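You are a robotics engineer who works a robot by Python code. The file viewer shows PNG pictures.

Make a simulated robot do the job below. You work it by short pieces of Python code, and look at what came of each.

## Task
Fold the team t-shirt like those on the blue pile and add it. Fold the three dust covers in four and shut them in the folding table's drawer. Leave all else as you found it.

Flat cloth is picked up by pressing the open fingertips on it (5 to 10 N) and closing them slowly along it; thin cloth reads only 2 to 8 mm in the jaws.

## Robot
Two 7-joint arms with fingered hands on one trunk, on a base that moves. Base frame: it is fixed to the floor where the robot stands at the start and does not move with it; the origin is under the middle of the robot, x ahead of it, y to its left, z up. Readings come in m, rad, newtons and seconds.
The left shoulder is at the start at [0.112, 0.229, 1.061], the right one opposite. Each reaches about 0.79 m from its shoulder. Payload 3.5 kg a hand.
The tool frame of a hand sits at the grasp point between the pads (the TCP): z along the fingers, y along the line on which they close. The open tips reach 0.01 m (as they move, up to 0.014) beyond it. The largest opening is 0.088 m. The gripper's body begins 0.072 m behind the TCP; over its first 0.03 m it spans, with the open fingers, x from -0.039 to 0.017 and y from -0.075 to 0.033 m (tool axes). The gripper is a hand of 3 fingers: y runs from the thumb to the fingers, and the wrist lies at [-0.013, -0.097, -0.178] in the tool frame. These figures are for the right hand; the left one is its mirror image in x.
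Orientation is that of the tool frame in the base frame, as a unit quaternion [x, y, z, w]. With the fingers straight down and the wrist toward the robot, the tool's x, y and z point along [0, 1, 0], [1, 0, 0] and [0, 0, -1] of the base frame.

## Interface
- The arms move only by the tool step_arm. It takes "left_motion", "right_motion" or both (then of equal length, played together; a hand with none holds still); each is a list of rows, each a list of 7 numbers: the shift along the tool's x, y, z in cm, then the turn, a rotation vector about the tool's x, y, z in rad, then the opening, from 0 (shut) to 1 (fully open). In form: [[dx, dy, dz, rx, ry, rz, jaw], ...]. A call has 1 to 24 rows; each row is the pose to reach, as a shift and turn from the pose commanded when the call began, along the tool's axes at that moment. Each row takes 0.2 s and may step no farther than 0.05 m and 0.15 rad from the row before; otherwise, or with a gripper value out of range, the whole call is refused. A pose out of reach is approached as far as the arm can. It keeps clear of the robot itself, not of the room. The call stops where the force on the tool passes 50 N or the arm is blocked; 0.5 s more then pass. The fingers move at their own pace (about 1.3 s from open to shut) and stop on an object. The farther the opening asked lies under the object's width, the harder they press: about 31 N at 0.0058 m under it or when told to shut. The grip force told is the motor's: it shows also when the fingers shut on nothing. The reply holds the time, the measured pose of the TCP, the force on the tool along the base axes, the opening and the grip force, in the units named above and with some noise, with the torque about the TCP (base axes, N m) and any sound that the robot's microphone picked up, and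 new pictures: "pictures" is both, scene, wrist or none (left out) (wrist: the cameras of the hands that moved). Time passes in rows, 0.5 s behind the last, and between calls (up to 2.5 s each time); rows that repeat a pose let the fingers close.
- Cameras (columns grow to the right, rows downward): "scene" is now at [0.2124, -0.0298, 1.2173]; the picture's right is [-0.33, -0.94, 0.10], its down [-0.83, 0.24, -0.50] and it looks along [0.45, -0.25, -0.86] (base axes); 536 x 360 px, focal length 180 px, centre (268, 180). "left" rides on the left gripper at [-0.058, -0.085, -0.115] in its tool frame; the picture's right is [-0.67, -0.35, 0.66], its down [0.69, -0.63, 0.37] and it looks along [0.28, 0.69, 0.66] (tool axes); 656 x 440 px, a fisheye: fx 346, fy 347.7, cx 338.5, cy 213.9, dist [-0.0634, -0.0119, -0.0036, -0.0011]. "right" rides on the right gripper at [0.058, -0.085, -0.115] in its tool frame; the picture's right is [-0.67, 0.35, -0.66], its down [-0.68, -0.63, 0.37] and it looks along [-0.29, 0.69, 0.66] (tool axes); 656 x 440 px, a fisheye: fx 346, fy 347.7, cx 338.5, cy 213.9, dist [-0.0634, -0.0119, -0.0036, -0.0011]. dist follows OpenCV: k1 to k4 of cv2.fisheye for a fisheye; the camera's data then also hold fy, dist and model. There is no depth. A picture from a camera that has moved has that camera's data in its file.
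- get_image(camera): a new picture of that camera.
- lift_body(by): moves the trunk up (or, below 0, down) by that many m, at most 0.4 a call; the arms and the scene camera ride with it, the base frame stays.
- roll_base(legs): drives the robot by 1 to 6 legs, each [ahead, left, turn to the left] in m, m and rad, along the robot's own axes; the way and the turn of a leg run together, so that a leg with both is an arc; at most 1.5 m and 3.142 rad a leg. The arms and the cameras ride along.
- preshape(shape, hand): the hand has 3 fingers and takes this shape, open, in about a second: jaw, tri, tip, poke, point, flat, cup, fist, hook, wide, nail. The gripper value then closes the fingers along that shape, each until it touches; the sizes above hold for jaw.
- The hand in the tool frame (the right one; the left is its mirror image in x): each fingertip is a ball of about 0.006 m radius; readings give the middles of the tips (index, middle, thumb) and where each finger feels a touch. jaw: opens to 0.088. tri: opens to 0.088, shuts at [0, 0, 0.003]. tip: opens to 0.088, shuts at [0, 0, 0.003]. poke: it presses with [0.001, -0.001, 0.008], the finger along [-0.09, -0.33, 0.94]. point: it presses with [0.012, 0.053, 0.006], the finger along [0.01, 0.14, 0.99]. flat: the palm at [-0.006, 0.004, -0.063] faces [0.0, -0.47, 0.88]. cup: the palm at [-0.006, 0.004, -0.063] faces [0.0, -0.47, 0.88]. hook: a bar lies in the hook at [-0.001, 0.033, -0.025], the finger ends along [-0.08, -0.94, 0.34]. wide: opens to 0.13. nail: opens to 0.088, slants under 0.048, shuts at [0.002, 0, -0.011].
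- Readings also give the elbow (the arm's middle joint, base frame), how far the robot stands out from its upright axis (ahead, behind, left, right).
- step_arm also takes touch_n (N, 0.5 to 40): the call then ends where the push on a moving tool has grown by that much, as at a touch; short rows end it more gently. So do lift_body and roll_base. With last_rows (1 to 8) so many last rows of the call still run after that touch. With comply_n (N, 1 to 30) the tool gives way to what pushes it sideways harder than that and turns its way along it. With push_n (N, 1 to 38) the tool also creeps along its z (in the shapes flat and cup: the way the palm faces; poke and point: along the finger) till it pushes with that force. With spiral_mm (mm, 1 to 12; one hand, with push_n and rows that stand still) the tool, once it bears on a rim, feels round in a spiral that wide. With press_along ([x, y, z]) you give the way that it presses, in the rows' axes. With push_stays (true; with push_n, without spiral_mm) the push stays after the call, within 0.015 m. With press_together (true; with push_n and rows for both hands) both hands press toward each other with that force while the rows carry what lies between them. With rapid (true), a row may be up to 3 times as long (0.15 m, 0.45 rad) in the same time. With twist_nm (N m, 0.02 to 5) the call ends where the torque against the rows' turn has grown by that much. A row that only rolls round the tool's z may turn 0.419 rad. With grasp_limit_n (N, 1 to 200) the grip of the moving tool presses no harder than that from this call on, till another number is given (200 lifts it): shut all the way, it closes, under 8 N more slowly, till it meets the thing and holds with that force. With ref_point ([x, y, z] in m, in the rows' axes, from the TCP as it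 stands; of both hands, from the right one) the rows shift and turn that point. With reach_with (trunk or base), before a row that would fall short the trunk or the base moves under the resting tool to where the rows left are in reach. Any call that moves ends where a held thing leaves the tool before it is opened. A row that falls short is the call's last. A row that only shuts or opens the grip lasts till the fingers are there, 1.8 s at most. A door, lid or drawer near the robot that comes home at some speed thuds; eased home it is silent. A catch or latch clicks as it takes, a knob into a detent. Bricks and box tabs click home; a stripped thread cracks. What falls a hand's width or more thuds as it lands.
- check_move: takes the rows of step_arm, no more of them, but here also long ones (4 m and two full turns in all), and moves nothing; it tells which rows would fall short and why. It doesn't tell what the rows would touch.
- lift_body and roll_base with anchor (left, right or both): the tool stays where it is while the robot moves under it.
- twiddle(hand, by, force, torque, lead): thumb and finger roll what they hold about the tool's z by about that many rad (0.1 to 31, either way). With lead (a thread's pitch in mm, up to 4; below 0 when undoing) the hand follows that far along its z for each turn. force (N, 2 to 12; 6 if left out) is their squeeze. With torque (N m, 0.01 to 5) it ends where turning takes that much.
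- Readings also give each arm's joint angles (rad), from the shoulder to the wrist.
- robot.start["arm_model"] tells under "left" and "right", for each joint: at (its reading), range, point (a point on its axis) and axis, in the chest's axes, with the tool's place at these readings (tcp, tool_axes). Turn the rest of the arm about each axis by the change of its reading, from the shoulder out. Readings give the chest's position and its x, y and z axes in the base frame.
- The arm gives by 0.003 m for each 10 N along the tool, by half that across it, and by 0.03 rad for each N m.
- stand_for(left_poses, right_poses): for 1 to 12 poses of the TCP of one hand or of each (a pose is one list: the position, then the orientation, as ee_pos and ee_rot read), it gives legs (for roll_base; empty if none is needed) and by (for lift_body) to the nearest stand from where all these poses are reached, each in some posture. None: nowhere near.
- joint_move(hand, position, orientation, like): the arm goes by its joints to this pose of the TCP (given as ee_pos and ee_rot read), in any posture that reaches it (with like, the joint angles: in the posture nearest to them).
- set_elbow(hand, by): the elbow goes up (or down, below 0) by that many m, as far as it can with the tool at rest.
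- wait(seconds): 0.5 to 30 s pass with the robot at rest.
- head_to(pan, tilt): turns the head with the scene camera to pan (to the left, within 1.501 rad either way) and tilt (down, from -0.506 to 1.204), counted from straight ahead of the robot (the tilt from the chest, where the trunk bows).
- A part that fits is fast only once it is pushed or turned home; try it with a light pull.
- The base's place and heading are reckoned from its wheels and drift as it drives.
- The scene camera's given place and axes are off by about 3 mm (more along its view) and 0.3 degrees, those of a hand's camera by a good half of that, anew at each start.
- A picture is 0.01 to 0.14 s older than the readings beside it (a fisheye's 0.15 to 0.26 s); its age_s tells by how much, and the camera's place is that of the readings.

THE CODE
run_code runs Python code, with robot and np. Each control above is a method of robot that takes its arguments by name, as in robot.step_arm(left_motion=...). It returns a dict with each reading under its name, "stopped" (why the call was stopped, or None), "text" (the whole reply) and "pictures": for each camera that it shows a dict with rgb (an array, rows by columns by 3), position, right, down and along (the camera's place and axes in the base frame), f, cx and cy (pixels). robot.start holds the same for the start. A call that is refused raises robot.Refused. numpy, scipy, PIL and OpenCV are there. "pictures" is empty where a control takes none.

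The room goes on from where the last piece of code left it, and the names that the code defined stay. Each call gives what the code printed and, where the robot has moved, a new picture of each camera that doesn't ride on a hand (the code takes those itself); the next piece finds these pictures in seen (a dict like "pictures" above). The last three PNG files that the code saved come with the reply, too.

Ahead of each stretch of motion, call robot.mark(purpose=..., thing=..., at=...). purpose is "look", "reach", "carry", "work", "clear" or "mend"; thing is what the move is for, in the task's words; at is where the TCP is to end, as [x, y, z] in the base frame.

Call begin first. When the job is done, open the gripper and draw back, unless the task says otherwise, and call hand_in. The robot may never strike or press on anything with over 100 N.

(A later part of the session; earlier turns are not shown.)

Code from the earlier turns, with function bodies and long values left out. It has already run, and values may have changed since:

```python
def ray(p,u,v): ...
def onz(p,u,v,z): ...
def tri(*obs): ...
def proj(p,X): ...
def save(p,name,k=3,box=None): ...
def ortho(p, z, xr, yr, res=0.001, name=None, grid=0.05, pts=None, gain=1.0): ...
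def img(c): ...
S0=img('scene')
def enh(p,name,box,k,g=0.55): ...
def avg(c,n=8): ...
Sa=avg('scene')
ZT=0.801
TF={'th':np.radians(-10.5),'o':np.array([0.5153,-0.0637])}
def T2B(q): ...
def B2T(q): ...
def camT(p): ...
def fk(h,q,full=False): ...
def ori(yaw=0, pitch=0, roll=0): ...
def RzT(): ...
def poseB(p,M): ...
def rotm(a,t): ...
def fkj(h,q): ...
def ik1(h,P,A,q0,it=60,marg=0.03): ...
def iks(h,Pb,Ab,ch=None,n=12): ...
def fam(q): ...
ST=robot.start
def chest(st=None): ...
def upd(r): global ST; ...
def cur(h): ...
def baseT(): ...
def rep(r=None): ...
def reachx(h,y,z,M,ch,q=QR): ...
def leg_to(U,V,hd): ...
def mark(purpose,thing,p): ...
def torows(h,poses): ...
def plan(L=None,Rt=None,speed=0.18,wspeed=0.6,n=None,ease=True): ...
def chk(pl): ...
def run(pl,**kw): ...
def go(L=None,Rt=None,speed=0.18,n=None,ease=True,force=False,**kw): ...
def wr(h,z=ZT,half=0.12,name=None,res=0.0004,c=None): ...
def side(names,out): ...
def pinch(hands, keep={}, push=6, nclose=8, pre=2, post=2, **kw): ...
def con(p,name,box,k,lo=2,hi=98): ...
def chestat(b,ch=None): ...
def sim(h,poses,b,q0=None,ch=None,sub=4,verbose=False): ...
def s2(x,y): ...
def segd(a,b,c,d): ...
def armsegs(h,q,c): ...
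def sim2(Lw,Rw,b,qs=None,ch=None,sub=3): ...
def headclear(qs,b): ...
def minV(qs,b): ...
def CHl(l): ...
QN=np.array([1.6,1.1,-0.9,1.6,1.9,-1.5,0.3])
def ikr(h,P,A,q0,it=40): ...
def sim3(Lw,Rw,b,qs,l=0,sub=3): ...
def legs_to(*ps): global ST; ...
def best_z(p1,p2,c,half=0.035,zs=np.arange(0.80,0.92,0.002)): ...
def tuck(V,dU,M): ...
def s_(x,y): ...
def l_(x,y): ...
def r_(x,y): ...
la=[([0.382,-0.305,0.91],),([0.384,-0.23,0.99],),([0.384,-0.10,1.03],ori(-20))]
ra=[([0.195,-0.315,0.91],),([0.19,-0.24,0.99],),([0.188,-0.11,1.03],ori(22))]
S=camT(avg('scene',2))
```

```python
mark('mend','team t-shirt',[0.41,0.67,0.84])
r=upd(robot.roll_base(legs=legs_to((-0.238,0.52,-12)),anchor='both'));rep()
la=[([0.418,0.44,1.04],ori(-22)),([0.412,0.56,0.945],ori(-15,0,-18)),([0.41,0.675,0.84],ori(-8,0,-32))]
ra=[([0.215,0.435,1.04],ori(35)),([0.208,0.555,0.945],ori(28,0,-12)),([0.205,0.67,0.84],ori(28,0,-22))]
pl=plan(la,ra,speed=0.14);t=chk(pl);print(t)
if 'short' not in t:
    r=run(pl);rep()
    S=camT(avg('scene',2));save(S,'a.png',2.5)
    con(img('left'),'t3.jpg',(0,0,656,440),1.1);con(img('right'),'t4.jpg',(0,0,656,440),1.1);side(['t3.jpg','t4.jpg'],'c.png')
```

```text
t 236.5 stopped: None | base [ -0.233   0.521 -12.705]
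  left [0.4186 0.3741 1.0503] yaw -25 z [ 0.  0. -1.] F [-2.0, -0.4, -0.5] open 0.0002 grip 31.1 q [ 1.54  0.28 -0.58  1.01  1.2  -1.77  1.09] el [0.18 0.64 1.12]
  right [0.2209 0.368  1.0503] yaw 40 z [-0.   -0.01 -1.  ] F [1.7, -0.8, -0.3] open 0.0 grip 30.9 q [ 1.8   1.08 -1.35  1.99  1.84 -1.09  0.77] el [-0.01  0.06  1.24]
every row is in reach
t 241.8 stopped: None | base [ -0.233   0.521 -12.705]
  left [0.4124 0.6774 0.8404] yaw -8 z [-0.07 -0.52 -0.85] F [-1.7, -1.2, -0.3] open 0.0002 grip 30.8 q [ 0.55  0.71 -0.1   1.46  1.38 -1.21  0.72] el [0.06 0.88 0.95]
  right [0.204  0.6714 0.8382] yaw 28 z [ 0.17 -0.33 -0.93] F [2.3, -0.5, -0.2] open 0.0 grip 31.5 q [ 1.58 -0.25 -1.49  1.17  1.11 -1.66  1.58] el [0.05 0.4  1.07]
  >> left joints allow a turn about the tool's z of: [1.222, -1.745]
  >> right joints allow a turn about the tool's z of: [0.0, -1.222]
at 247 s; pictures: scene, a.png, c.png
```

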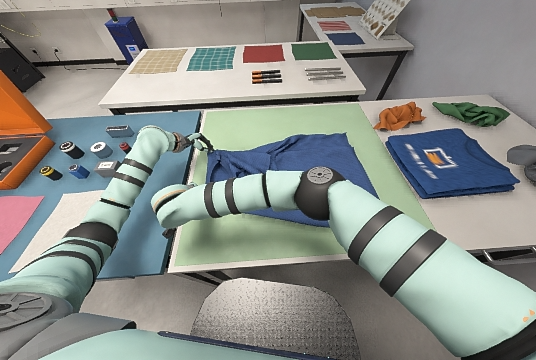

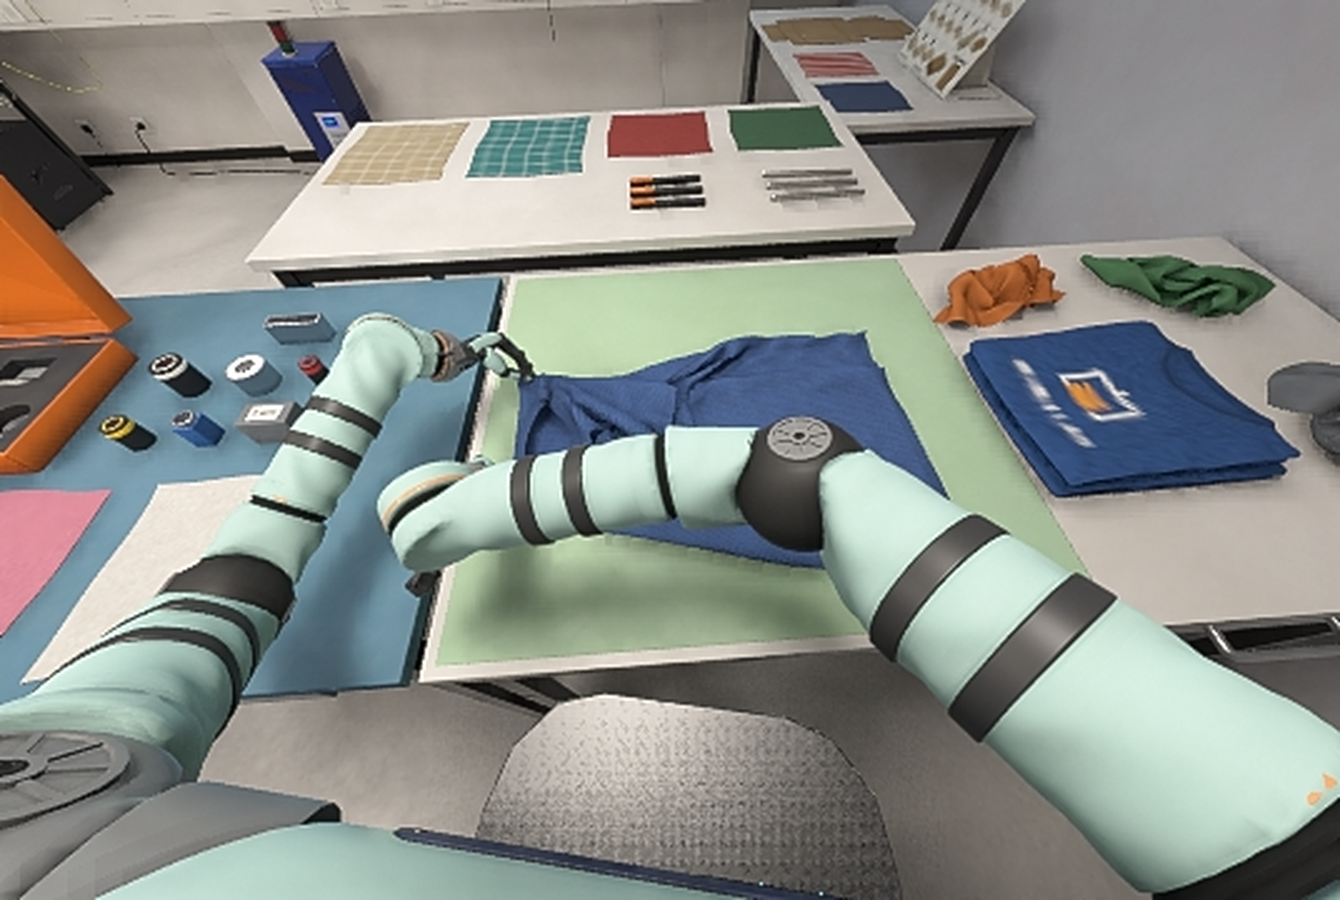

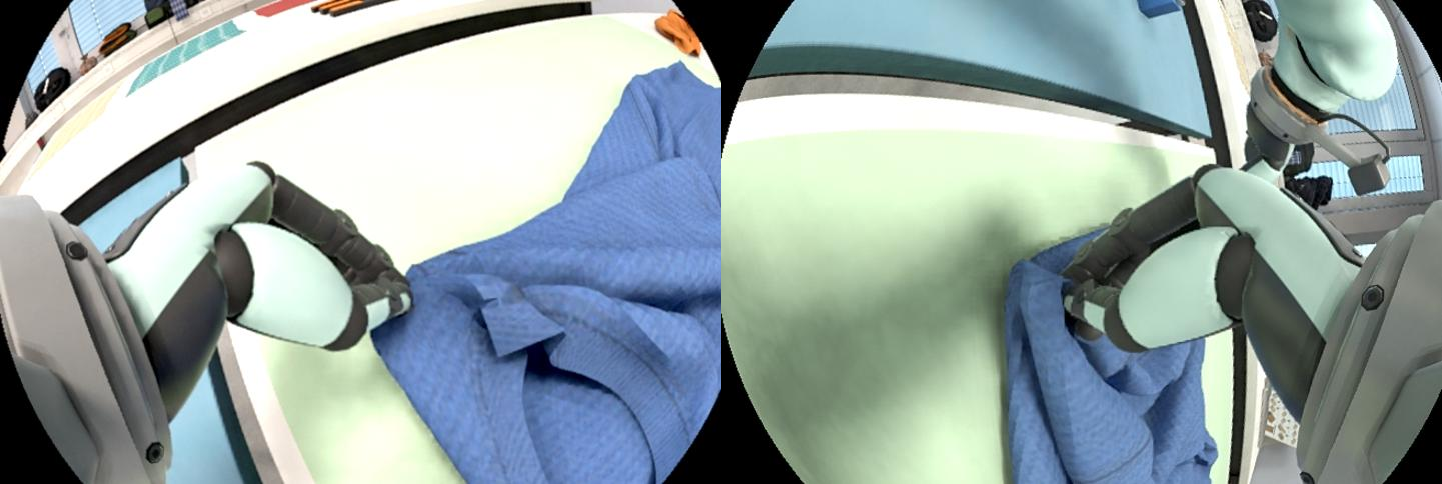

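```python
import inspect
rep()
p=avg('scene',4); save(p,'s.png',2)
```

```text
t 241.8 stopped: None | base [ -0.233   0.521 -12.705]
  left [0.4124 0.6774 0.8404] yaw -8 z [-0.07 -0.52 -0.85] F [-1.7, -1.2, -0.3] open 0.0002 grip 30.8 q [ 0.55  0.71 -0.1   1.46  1.38 -1.21  0.72] el [0.06 0.88 0.95]
  right [0.204  0.6714 0.8382] yaw 28 z [ 0.17 -0.33 -0.93] F [2.3, -0.5, -0.2] open 0.0 grip 31.5 q [ 1.58 -0.25 -1.49  1.17  1.11 -1.66  1.58] el [0.05 0.4  1.07]
  >> left joints allow a turn about the tool's z of: [1.222, -1.745]
  >> right joints allow a turn about the tool's z of: [0.0, -1.222]
at 252 s; pictures: s.png
```

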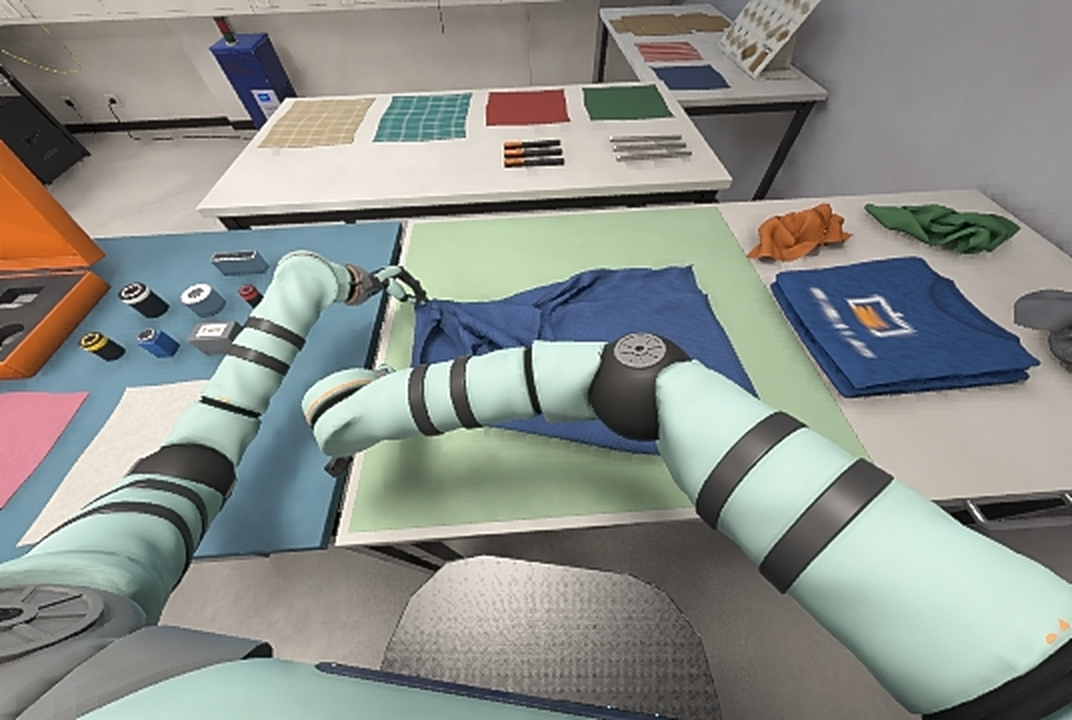

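```python
pl_=img('left');pr_=img('right')
con(pl_,'l.png',None,1.5) if False else None
save(pl_,'l.png',1.5);save(pr_,'r.png',1.5)
ortho(camT(p),0.81,(-0.05,0.75),(-0.1,0.85),res=0.001,name='o.png',gain=1.3)
```

```text
at 256 s; pictures: l.png, r.png, o.png
```

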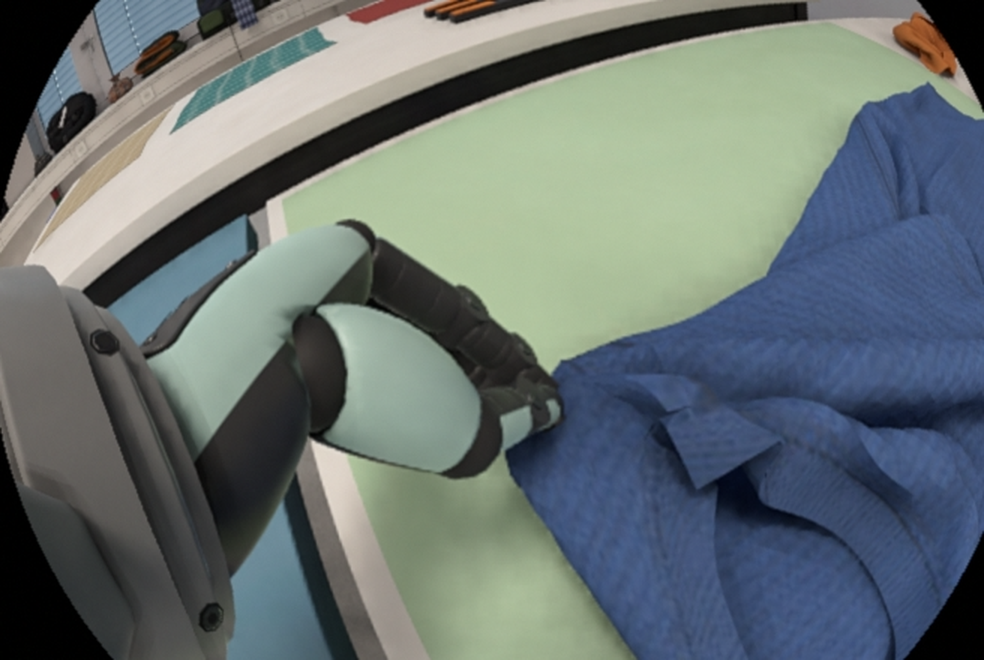

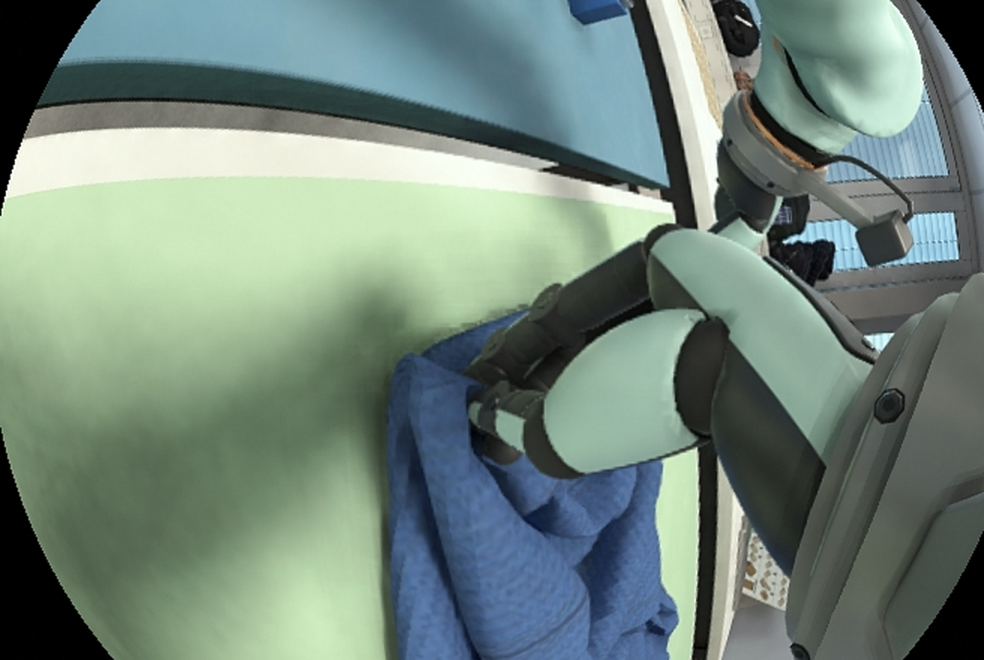

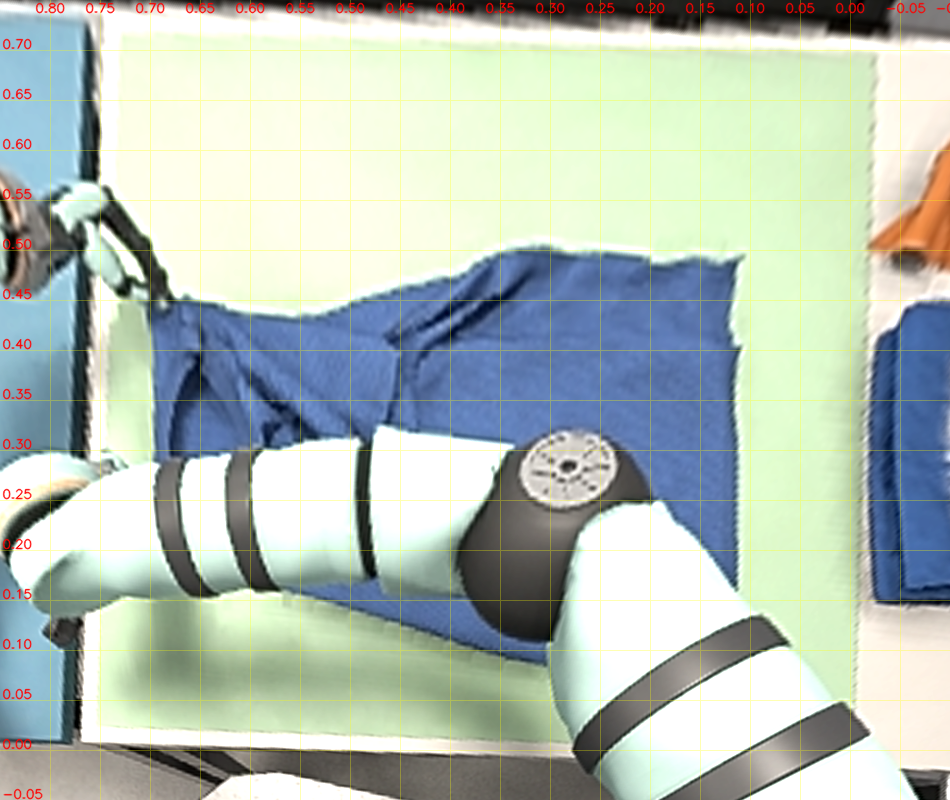

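```python
pL,ML=cur('left');pR,MR=cur('right')
mark('clear','team t-shirt',[0.12,0.16,0.97])
L=[(pL+[0,0.003,0.0],None,0.35),(pL+[0,0.012,0.012],None,0.6),(pL+[0,0.035,0.07],None,0.6),([0.40,0.73,0.97],ori(-10,0,-10),0.5),([0.38,0.75,0.98],ori(-20,0,-5),0.5)]
Rr=[(pR+[0,0.0,0.0],None,0.35),(pR+[0,0.002,0.012],None,0.6),(pR+[-0.005,0.0,0.075],None,0.6),([0.17,0.52,0.98],ori(25,0,-10),0.5),([0.12,0.14,0.98],ori(10,0,0),0.5)]
# open first with slow rows
pl=plan([L[0],L[1]],[Rr[0],Rr[1]],n=5,ease=False)
pl2=None
r=run(pl);rep(r)
r=go(L[2:],Rr[2:],speed=0.22);rep(r)
p=avg('scene',6);pT=camT(p)
ortho(pT,0.81,(-0.05,0.75),(-0.1,0.85),res=0.001,name='o.png',gain=1.3)
con(p,'c.png',(150,110,420,250),4)
```

```text
t 258.6 stopped: None | base [ -0.233   0.521 -12.705]
  left [0.4119 0.6879 0.852 ] yaw -8 z [-0.07 -0.52 -0.85] F [0.9, 0.2, 0.1] open 0.0531 grip 0.1 q [ 0.55  0.74 -0.09  1.48  1.42 -1.23  0.72] el [0.06 0.89 0.95]
  right [0.2032 0.674  0.8522] yaw 28 z [ 0.18 -0.33 -0.93] F [-0.1, 0.3, -0.8] open 0.0556 grip 0.0 q [ 1.58 -0.25 -1.44  1.19  1.11 -1.7   1.56] el [0.05 0.39 1.07]
  >> left joints allow a turn about the tool's z of: [1.396, -1.745]
  >> right joints allow a turn about the tool's z of: [0.0, -1.222]
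t 263.2 stopped: None | base [ -0.233   0.521 -12.705]
  left [0.3814 0.7491 0.9804] yaw -20 z [-0.03 -0.08 -1.  ] F [0.4, 0.2, 0.3] open 0.043 grip 0.0 q [ 0.68  1.11 -0.14  1.75  1.61 -1.64  0.83] el [0.07 0.95 1.05]
  right [0.12   0.1392 0.9795] yaw 10 z [ 0. -0. -1.] F [0.1, -0.3, 0.1] open 0.0443 grip 0.1 q [ 1.47  1.83 -1.43  2.32  1.53 -0.83  0.84] el [-0.22 -0.02  1.23]
  >> left joints allow a turn about the tool's z of: [1.745, -1.571]
  >> right joints allow a turn about the tool's z of: [1.396, -1.571]
at 263 s; pictures: scene, o.png, c.png
```

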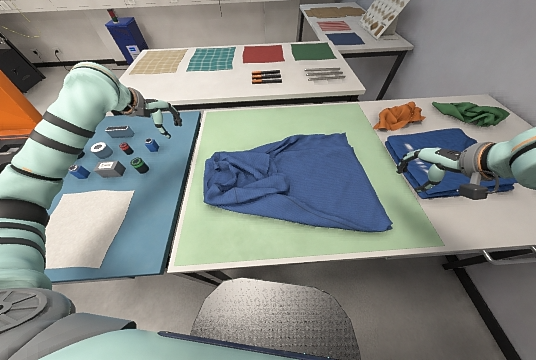

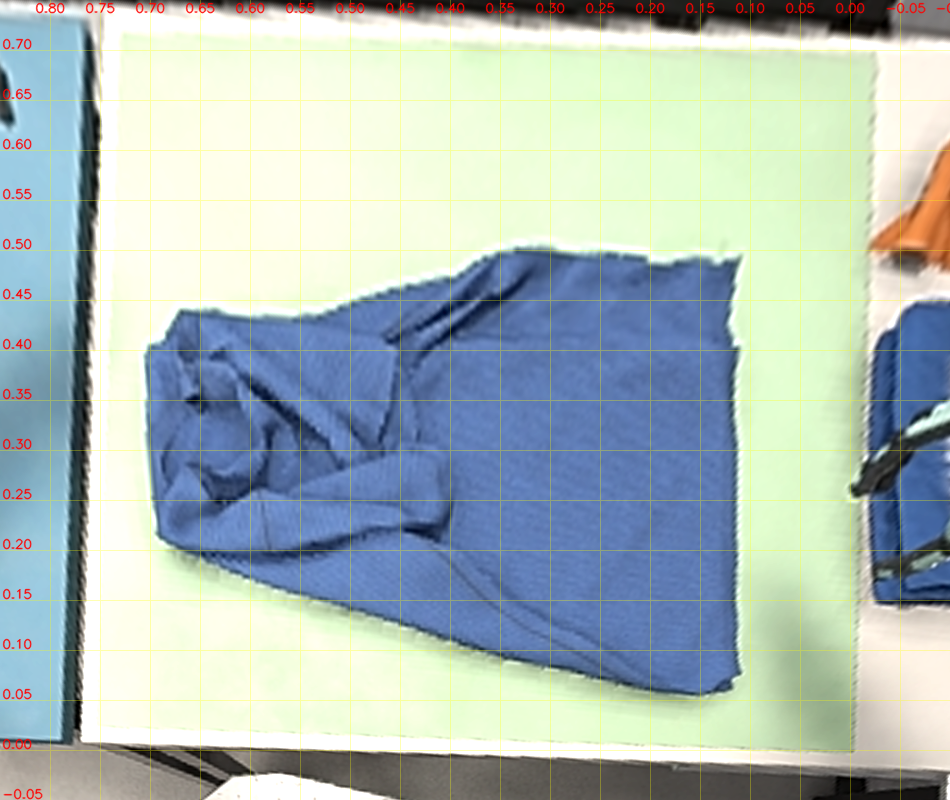

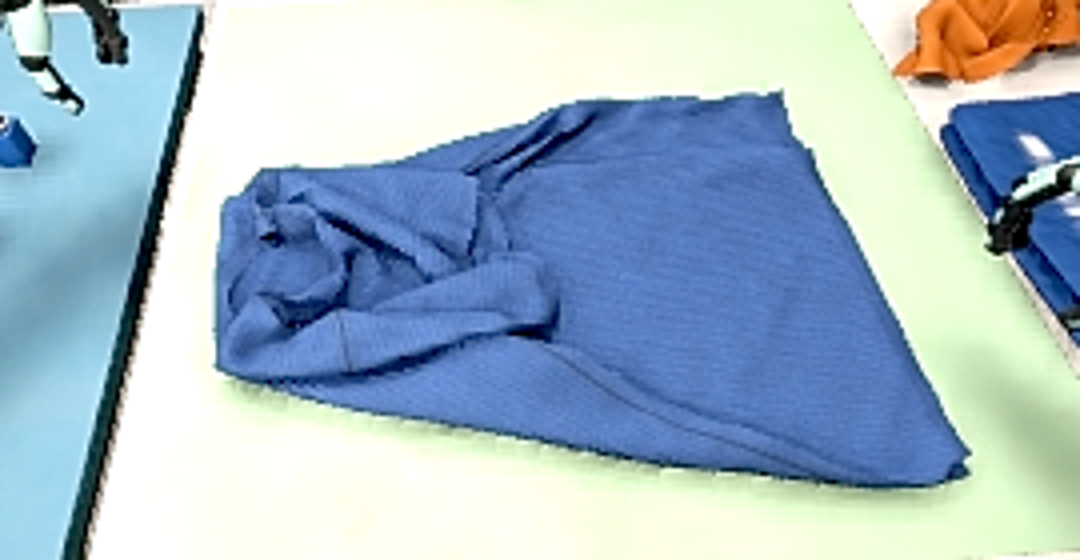

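```python
import os, glob
fs=sorted(glob.glob('*.*'),key=os.path.getmtime);print(os.getcwd(),fs)
print(TF);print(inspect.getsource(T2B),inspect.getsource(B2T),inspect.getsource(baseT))
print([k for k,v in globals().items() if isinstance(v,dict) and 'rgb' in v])
pl_=avg('left',3);pr_=avg('right',3)
save(pl_,'l.png',1.5);save(pr_,'r.png',1.5)
save(p,'s.png',3,(140,90,480,290))
```

```text
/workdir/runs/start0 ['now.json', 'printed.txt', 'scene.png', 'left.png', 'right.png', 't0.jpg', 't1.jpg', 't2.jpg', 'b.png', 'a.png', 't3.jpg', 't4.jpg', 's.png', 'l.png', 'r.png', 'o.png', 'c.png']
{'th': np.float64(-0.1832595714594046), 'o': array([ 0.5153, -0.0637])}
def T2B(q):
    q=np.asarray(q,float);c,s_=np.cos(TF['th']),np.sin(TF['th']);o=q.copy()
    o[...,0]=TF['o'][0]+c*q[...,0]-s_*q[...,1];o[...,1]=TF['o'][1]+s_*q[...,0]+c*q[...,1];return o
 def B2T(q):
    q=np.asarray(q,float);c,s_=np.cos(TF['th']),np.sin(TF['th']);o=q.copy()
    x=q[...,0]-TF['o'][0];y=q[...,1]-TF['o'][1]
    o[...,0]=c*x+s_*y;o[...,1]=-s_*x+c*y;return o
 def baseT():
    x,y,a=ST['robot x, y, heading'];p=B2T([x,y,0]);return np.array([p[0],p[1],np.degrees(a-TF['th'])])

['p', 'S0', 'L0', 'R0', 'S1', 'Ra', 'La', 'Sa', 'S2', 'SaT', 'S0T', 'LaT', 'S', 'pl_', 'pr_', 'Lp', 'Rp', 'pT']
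at 263 s; pictures: l.png, r.png, s.png
```

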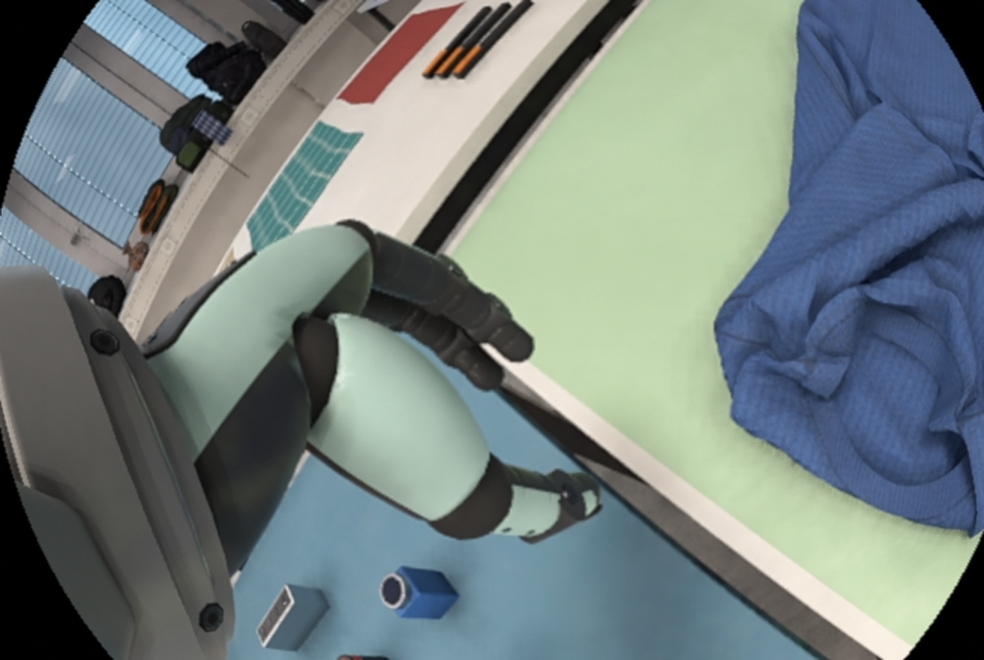

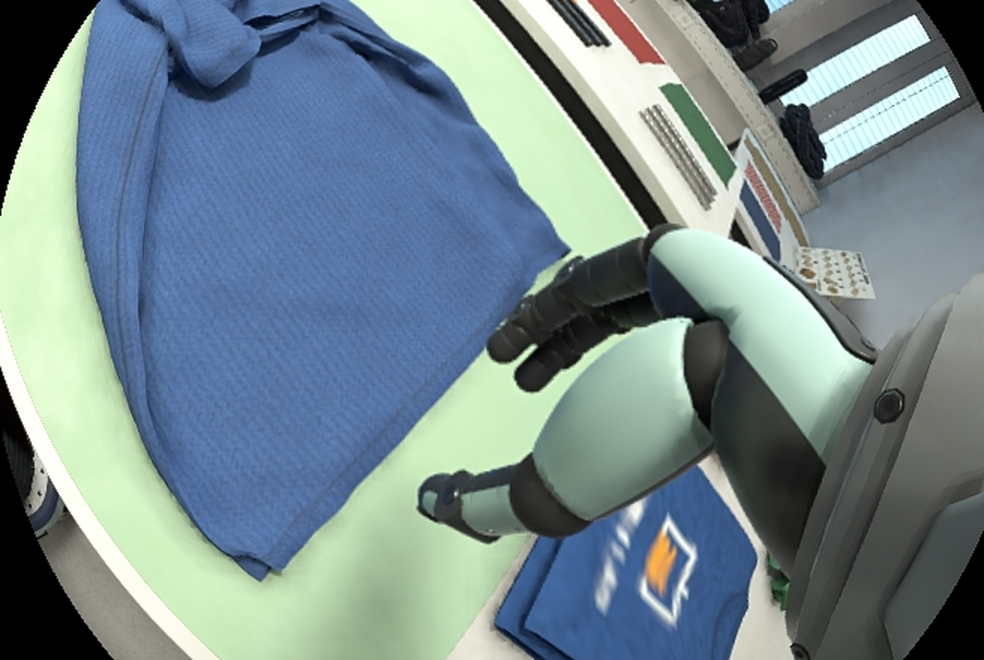

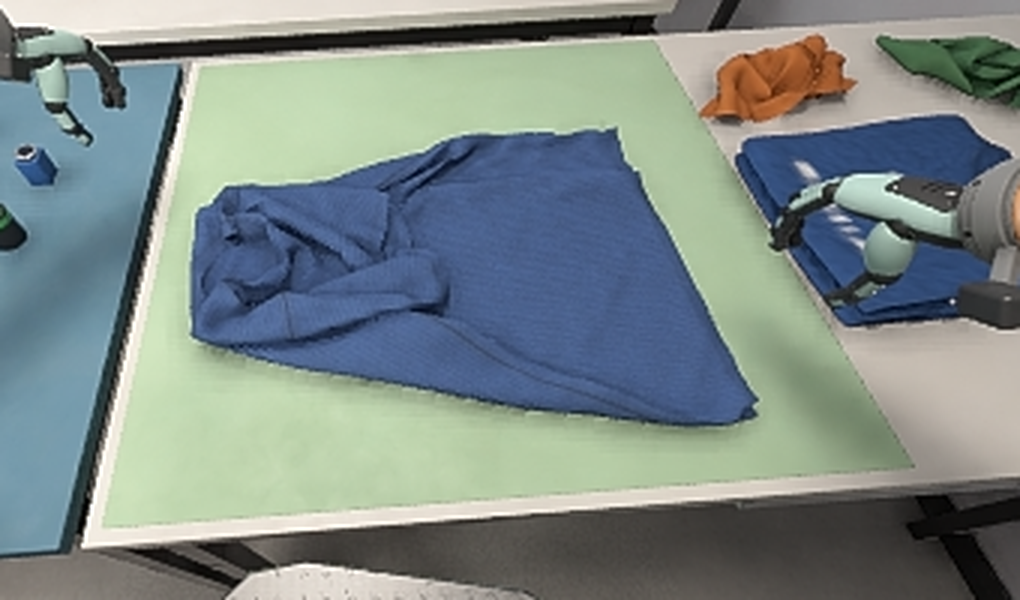

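```python
def matcorners(p):
    a=p['rgb'].astype(int);m=((a[...,1]>a[...,0]+8)&(a[...,1]>a[...,2]+18)&(a[...,0]>110)).astype(np.uint8)
    return m
cs=[(140+913/3,90+467/3),(140+104/3,90+527/3),(140+199/3,90+66/3),(140+656/3,90+40/3)]
P=np.array([onz(camT(p),u-0.5,v-0.5,ZT) for u,v in cs]);print(P.round(4))
ortho(camT(S0),0.805,(-0.1,0.8),(-0.1,0.85),res=0.0012,name='a.png',gain=1.2)
ortho(camT(Sa),0.805,(-0.1,0.8),(-0.1,0.85),res=0.0012,name='b.png',gain=1.2)
```

```text
[[ 0.0001 -0.0097  0.801 ]
 [ 0.0267  0.7564  0.801 ]
 [ 0.7349  0.7372  0.801 ]
 [ 0.711  -0.0389  0.801 ]]
at 263 s; pictures: a.png, b.png
```

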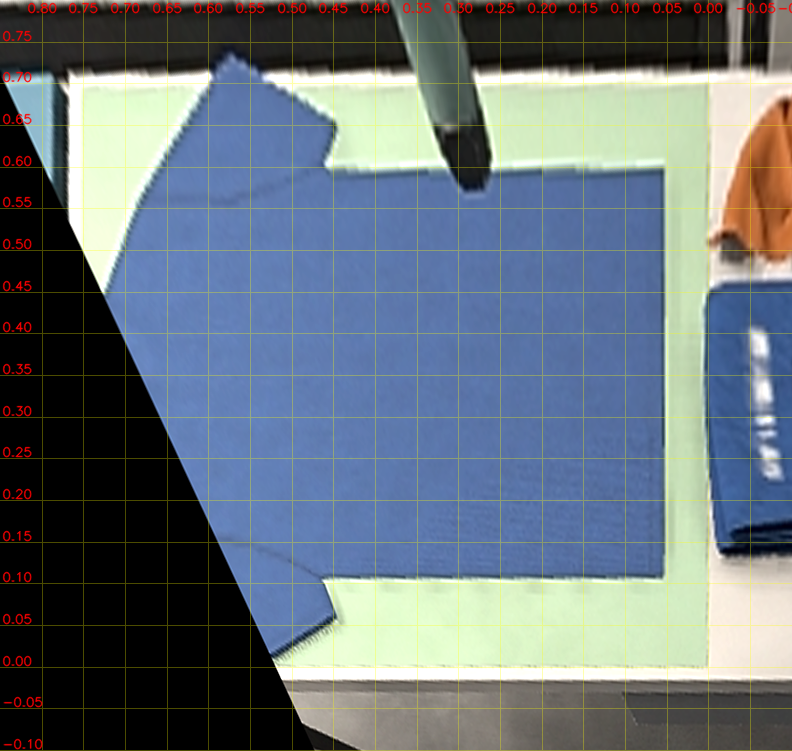

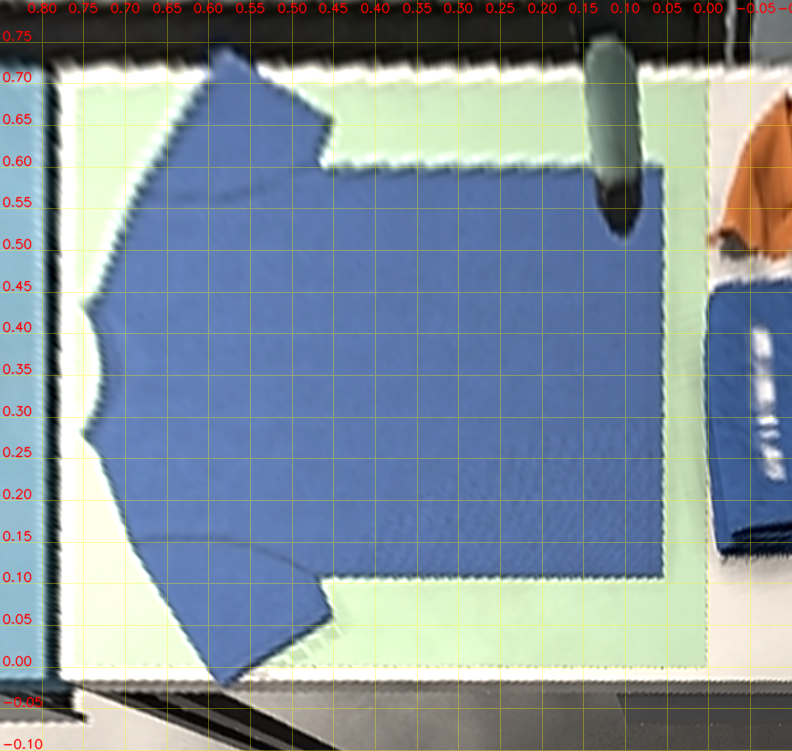

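```python
def refit(P,Q):
    # P measured in present table frame, Q true
    P=np.array(P)[:,:2];Q=np.array(Q)[:,:2];a=P-P.mean(0);b=Q-Q.mean(0)
    th=np.arctan2((b[:,0]*a[:,1]-b[:,1]*a[:,0]).sum(),(a*b).sum())
    Rm=np.array([[np.cos(th),-np.sin(th)],[np.sin(th),np.cos(th)]]);t=P.mean(0)-Rm@Q.mean(0)
    o=T2B([t[0],t[1],0])[:2];TF['o']=o;TF['th']=TF['th']+th
    print('dth',np.degrees(th).round(2),'t',t.round(4),'res',(P-(Q@Rm.T+t)).round(3).tolist())
MAT=[[0,0],[0,0.765],[0.708,0.765],[0.708,0]]
refit(P,MAT);rep()
p=avg('scene',12);pT=camT(p)
def stretch(a,lo=2,hi=99):
    a=a.astype(float);m=(a[...,2]>a[...,0]*1.25);l,h_=np.percentile(a[...,2][m],[lo,hi])
    return (np.clip((a-0.6*l)/(h_*1.05-0.6*l),0,1)**0.8*255).astype(np.uint8)
def cs_(p):
    q=dict(p);q['rgb']=stretch(p['rgb']);return q
ortho(cs_(pT),0.82,(0.12,0.52),(0.35,0.78),res=0.0005,name='a.png')
pl_=avg('left',6)
ortho(cs_(camT(pl_)),0.82,(0.12,0.52),(0.35,0.78),res=0.0005,name='b.png')
con(p,'c.png',(195,135,305,225),9)
```

```text
dth -1.91 t [ 0.0016 -0.0093] res [[-0.002, -0.0], [-0.0, 0.001], [0.0, 0.005], [0.002, -0.006]]
t 263.2 stopped: None | base [ -0.252   0.522 -10.797]
  left [0.3543 0.7706 0.9804] yaw -18 z [-0.03 -0.08 -1.  ] F [0.4, 0.2, 0.3] open 0.043 grip 0.0 q [ 0.68  1.11 -0.14  1.75  1.61 -1.64  0.83] el [0.04 0.96 1.05]
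  right [0.1134 0.1523 0.9795] yaw 12 z [ 0.01 -0.   -1.  ] F [0.1, -0.3, 0.1] open 0.0443 grip 0.1 q [ 1.47  1.83 -1.43  2.32  1.53 -0.83  0.84] el [-0.22 -0.02  1.23]
  >> left joints allow a turn about the tool's z of: [1.745, -1.571]
  >> right joints allow a turn about the tool's z of: [1.396, -1.571]
at 263 s; pictures: a.png, b.png, c.png
```

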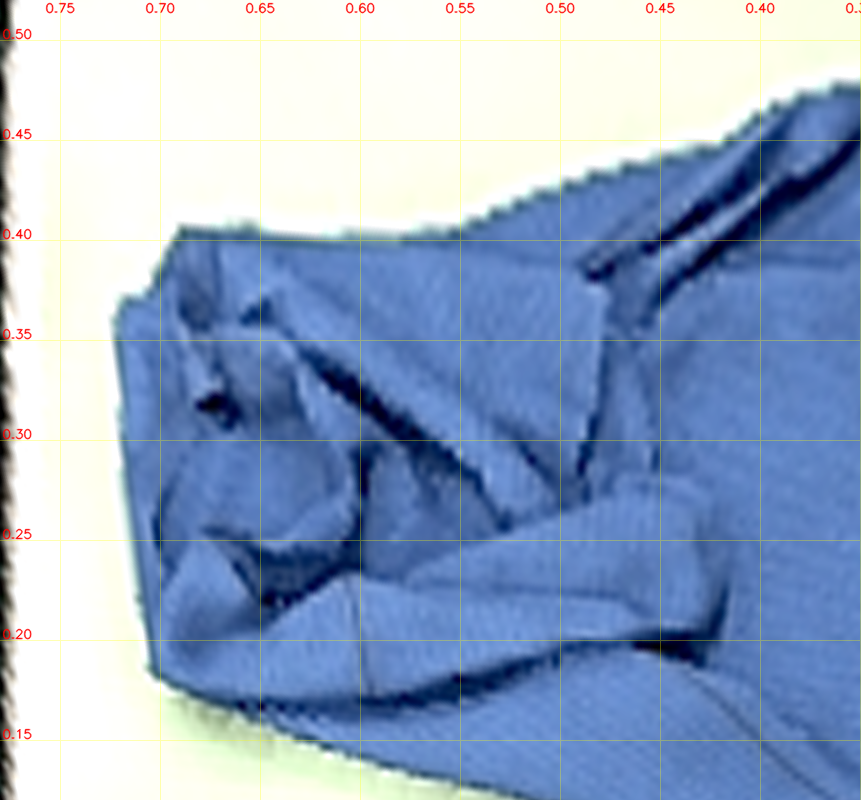

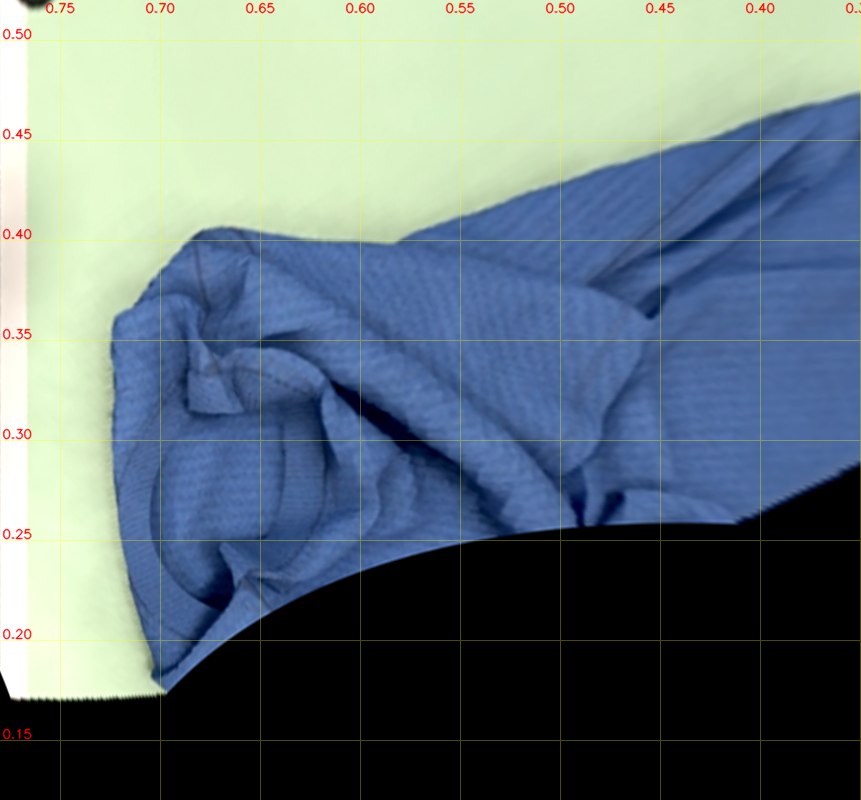

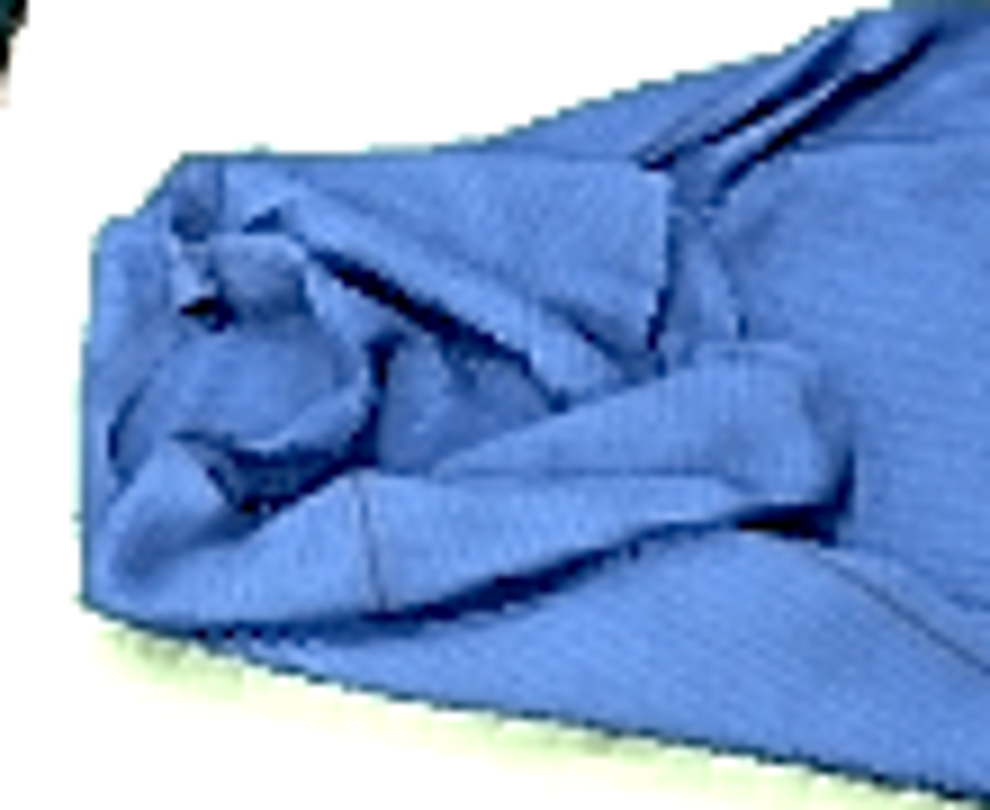

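```python
print(ST['text'])
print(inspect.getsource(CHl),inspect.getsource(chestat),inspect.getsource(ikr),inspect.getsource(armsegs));print(QN)
pr_=avg('right',4)
for c in [(0.225,0.60),(0.22,0.55),(0.385,0.665),(0.33,0.56),(0.27,0.66)]:
    print(c,best_z(pT,camT(pl_),c,half=0.025))
```

```text
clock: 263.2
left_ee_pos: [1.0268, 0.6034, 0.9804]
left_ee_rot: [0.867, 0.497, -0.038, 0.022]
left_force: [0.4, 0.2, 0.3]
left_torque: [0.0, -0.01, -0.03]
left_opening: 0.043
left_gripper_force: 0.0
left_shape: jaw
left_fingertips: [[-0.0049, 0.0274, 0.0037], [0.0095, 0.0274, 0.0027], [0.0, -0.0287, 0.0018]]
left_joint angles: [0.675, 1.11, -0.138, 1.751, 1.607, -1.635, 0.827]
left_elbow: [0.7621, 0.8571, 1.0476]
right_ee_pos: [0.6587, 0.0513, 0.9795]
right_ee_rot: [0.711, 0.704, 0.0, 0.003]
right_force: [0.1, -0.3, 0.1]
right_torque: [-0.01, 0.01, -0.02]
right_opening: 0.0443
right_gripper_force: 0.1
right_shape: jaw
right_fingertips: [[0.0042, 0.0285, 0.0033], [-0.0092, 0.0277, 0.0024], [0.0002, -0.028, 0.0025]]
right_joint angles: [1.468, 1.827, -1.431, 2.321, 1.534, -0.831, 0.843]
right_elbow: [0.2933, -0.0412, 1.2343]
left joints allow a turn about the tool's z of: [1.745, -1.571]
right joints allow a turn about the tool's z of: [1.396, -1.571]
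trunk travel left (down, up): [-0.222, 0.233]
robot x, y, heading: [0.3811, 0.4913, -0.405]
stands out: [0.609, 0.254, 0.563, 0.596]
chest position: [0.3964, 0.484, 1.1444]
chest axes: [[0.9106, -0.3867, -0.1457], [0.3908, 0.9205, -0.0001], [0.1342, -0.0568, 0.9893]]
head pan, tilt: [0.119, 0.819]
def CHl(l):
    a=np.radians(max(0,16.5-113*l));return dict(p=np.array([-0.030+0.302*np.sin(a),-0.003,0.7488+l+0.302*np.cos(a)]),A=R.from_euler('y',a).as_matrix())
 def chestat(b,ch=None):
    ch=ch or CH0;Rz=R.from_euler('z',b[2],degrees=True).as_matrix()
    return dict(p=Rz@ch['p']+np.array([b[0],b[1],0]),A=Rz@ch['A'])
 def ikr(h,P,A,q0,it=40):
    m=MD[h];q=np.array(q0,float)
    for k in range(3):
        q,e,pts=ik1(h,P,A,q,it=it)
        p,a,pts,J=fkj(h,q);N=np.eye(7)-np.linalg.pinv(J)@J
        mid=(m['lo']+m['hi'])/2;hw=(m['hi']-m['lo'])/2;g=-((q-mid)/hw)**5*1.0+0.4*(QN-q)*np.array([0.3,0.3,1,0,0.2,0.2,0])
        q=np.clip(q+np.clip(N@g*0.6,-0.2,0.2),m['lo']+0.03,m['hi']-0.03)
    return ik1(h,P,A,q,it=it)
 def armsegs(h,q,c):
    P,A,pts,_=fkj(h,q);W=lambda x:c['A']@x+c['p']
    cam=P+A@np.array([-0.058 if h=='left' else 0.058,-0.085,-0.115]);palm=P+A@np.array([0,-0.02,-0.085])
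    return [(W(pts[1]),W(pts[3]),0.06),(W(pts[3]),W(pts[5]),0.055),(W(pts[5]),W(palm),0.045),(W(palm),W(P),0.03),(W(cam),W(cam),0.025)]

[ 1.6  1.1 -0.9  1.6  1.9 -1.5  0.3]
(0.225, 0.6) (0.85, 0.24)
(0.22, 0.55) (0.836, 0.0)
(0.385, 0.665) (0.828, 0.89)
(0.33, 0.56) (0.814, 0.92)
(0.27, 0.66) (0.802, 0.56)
at 263 s; pictures: none, as the robot has not moved
```

```python
print(robot.start['stands out'])
q0={h:np.array(ST[h+'_joint angles']) for h in('left','right')}
import itertools
for b in [(-0.25,0.55,0),(-0.25,0.55,8),(-0.26,0.60,-5),(-0.27,0.60,5),(-0.30,0.68,-8)]:
  for l in (0.0,0.06):
    for yl,yr in [(-10,10),(-30,30),(-60,40)]:
        Lw=[([0.385,0.665,0.82],ori(yl,0,0)),([0.48,0.50,1.20],ori(yl,20,0)),([0.51,0.76,0.84],ori(yl,10,-20))]
        Rw=[([0.225,0.60,0.82],ori(yr,0,0)),([0.11,0.50,1.20],ori(yr,10,0)),([0.10,0.76,0.84],ori(yr,-10,-10))]
        o,_=sim3(Lw,Rw,b,{'left':QN.copy(),'right':QN.copy()},l)
        print(b,l,yl,yr,o)
```

```text
[0.531, 0.238, 0.345, 0.52]
(-0.25, 0.55, 0) 0.0 -10 10 {'err': 0.061, 'clear': -0.084, 'el': 0.99, 'head': -0.035, 'minV': 0.13}
(-0.25, 0.55, 0) 0.0 -30 30 {'err': 0.005, 'clear': -0.023, 'el': 0.98, 'head': -0.023, 'minV': 0.11}
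(-0.25, 0.55, 0) 0.0 -60 40 {'err': 0.059, 'clear': -0.03, 'el': 0.97, 'head': -0.009, 'minV': 0.1}
(-0.25, 0.55, 0) 0.06 -10 10 {'err': 0.005, 'clear': -0.049, 'el': 1.01, 'head': 0.031, 'minV': 0.12}
(-0.25, 0.55, 0) 0.06 -30 30 {'err': 0.049, 'clear': -0.044, 'el': 1.0, 'head': 0.043, 'minV': 0.09}
(-0.25, 0.55, 0) 0.06 -60 40 {'err': 0.11, 'clear': -0.004, 'el': 1.0, 'head': 0.055, 'minV': 0.08}
(-0.25, 0.55, 8) 0.0 -10 10 {'err': 0.04, 'clear': -0.078, 'el': 0.98, 'head': -0.036, 'minV': 0.14}
(-0.25, 0.55, 8) 0.0 -30 30 {'err': 0.044, 'clear': -0.017, 'el': 0.98, 'head': -0.018, 'minV': 0.11}
(-0.25, 0.55, 8) 0.0 -60 40 {'err': 0.079, 'clear': -0.019, 'el': 0.97, 'head': -0.003, 'minV': 0.1}
(-0.25, 0.55, 8) 0.06 -10 10 {'err': 0.047, 'clear': -0.073, 'el': 1.01, 'head': 0.03, 'minV': 0.12}
(-0.25, 0.55, 8) 0.06 -30 30 {'err': 0.086, 'clear': -0.047, 'el': 1.0, 'head': 0.044, 'minV': 0.09}
(-0.25, 0.55, 8) 0.06 -60 40 {'err': 0.124, 'clear': -0.013, 'el': 1.0, 'head': 0.057, 'minV': 0.08}
(-0.26, 0.6, -5) 0.0 -10 10 {'err': 0.027, 'clear': -0.001, 'el': 0.97, 'head': -0.025, 'minV': 0.14}
(-0.26, 0.6, -5) 0.0 -30 30 {'err': 0.018, 'clear': 0.005, 'el': 0.97, 'head': -0.003, 'minV': 0.11}
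(-0.26, 0.6, -5) 0.0 -60 40 {'err': 0.049, 'clear': -0.008, 'el': 0.97, 'head': 0.006, 'minV': 0.1}
(-0.26, 0.6, -5) 0.06 -10 10 {'err': 0.018, 'clear': -0.006, 'el': 1.01, 'head': 0.041, 'minV': 0.12}
(-0.26, 0.6, -5) 0.06 -30 30 {'err': 0.031, 'clear': -0.017, 'el': 1.0, 'head': 0.061, 'minV': 0.1}
(-0.26, 0.6, -5) 0.06 -60 40 {'err': 0.093, 'clear': 0.026, 'el': 1.0, 'head': 0.075, 'minV': 0.09}
(-0.27, 0.6, 5) 0.0 -10 10 {'err': 0.063, 'clear': -0.049, 'el': 0.98, 'head': -0.01, 'minV': 0.14}
(-0.27, 0.6, 5) 0.0 -30 30 {'err': 0.065, 'clear': 0.006, 'el': 0.98, 'head': 0.015, 'minV': 0.12}
(-0.27, 0.6, 5) 0.0 -60 40 {'err': 0.098, 'clear': 0.012, 'el': 0.97, 'head': 0.018, 'minV': 0.11}
(-0.27, 0.6, 5) 0.06 -10 10 {'err': 0.069, 'clear': -0.056, 'el': 1.01, 'head': 0.052, 'minV': 0.13}
(-0.27, 0.6, 5) 0.06 -30 30 {'err': 0.092, 'clear': -0.024, 'el': 1.01, 'head': 0.073, 'minV': 0.1}
(-0.27, 0.6, 5) 0.06 -60 40 {'err': 0.143, 'clear': -0.001, 'el': 1.01, 'head': 0.088, 'minV': 0.09}
(-0.3, 0.68, -8) 0.0 -10 10 {'err': 0.068, 'clear': 0.025, 'el': 0.98, 'head': 0.038, 'minV': 0.16}
(-0.3, 0.68, -8) 0.0 -30 30 {'err': 0.066, 'clear': 0.035, 'el': 0.98, 'head': 0.055, 'minV': 0.15}
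(-0.3, 0.68, -8) 0.0 -60 40 {'err': 0.101, 'clear': 0.041, 'el': 0.97, 'head': 0.062, 'minV': 0.14}
(-0.3, 0.68, -8) 0.06 -10 10 {'err': 0.074, 'clear': 0.013, 'el': 1.01, 'head': 0.099, 'minV': 0.15}
(-0.3, 0.68, -8) 0.06 -30 30 {'err': 0.083, 'clear': 0.017, 'el': 1.01, 'head': 0.126, 'minV': 0.14}
(-0.3, 0.68, -8) 0.06 -60 40 {'err': 0.123, 'clear': 0.068, 'el': 1.0, 'head': 0.143, 'minV': 0.13}
at 263 s; pictures: none, as the robot has not moved
```

```python
pl_=avg('left',16)
con(pl_,'a.png',(460,40,656,370),3.2,lo=1,hi=99.5)
pr_=avg('right',16)
con(pr_,'b.png',(40,0,330,170),3.5,lo=1,hi=99.5)
ortho(cs_(camT(pl_)),0.828,(0.24,0.44),(0.52,0.76),res=0.00025,name='c.png',grid=0.02)
```

```text
at 263 s; pictures: a.png, b.png, c.png
```

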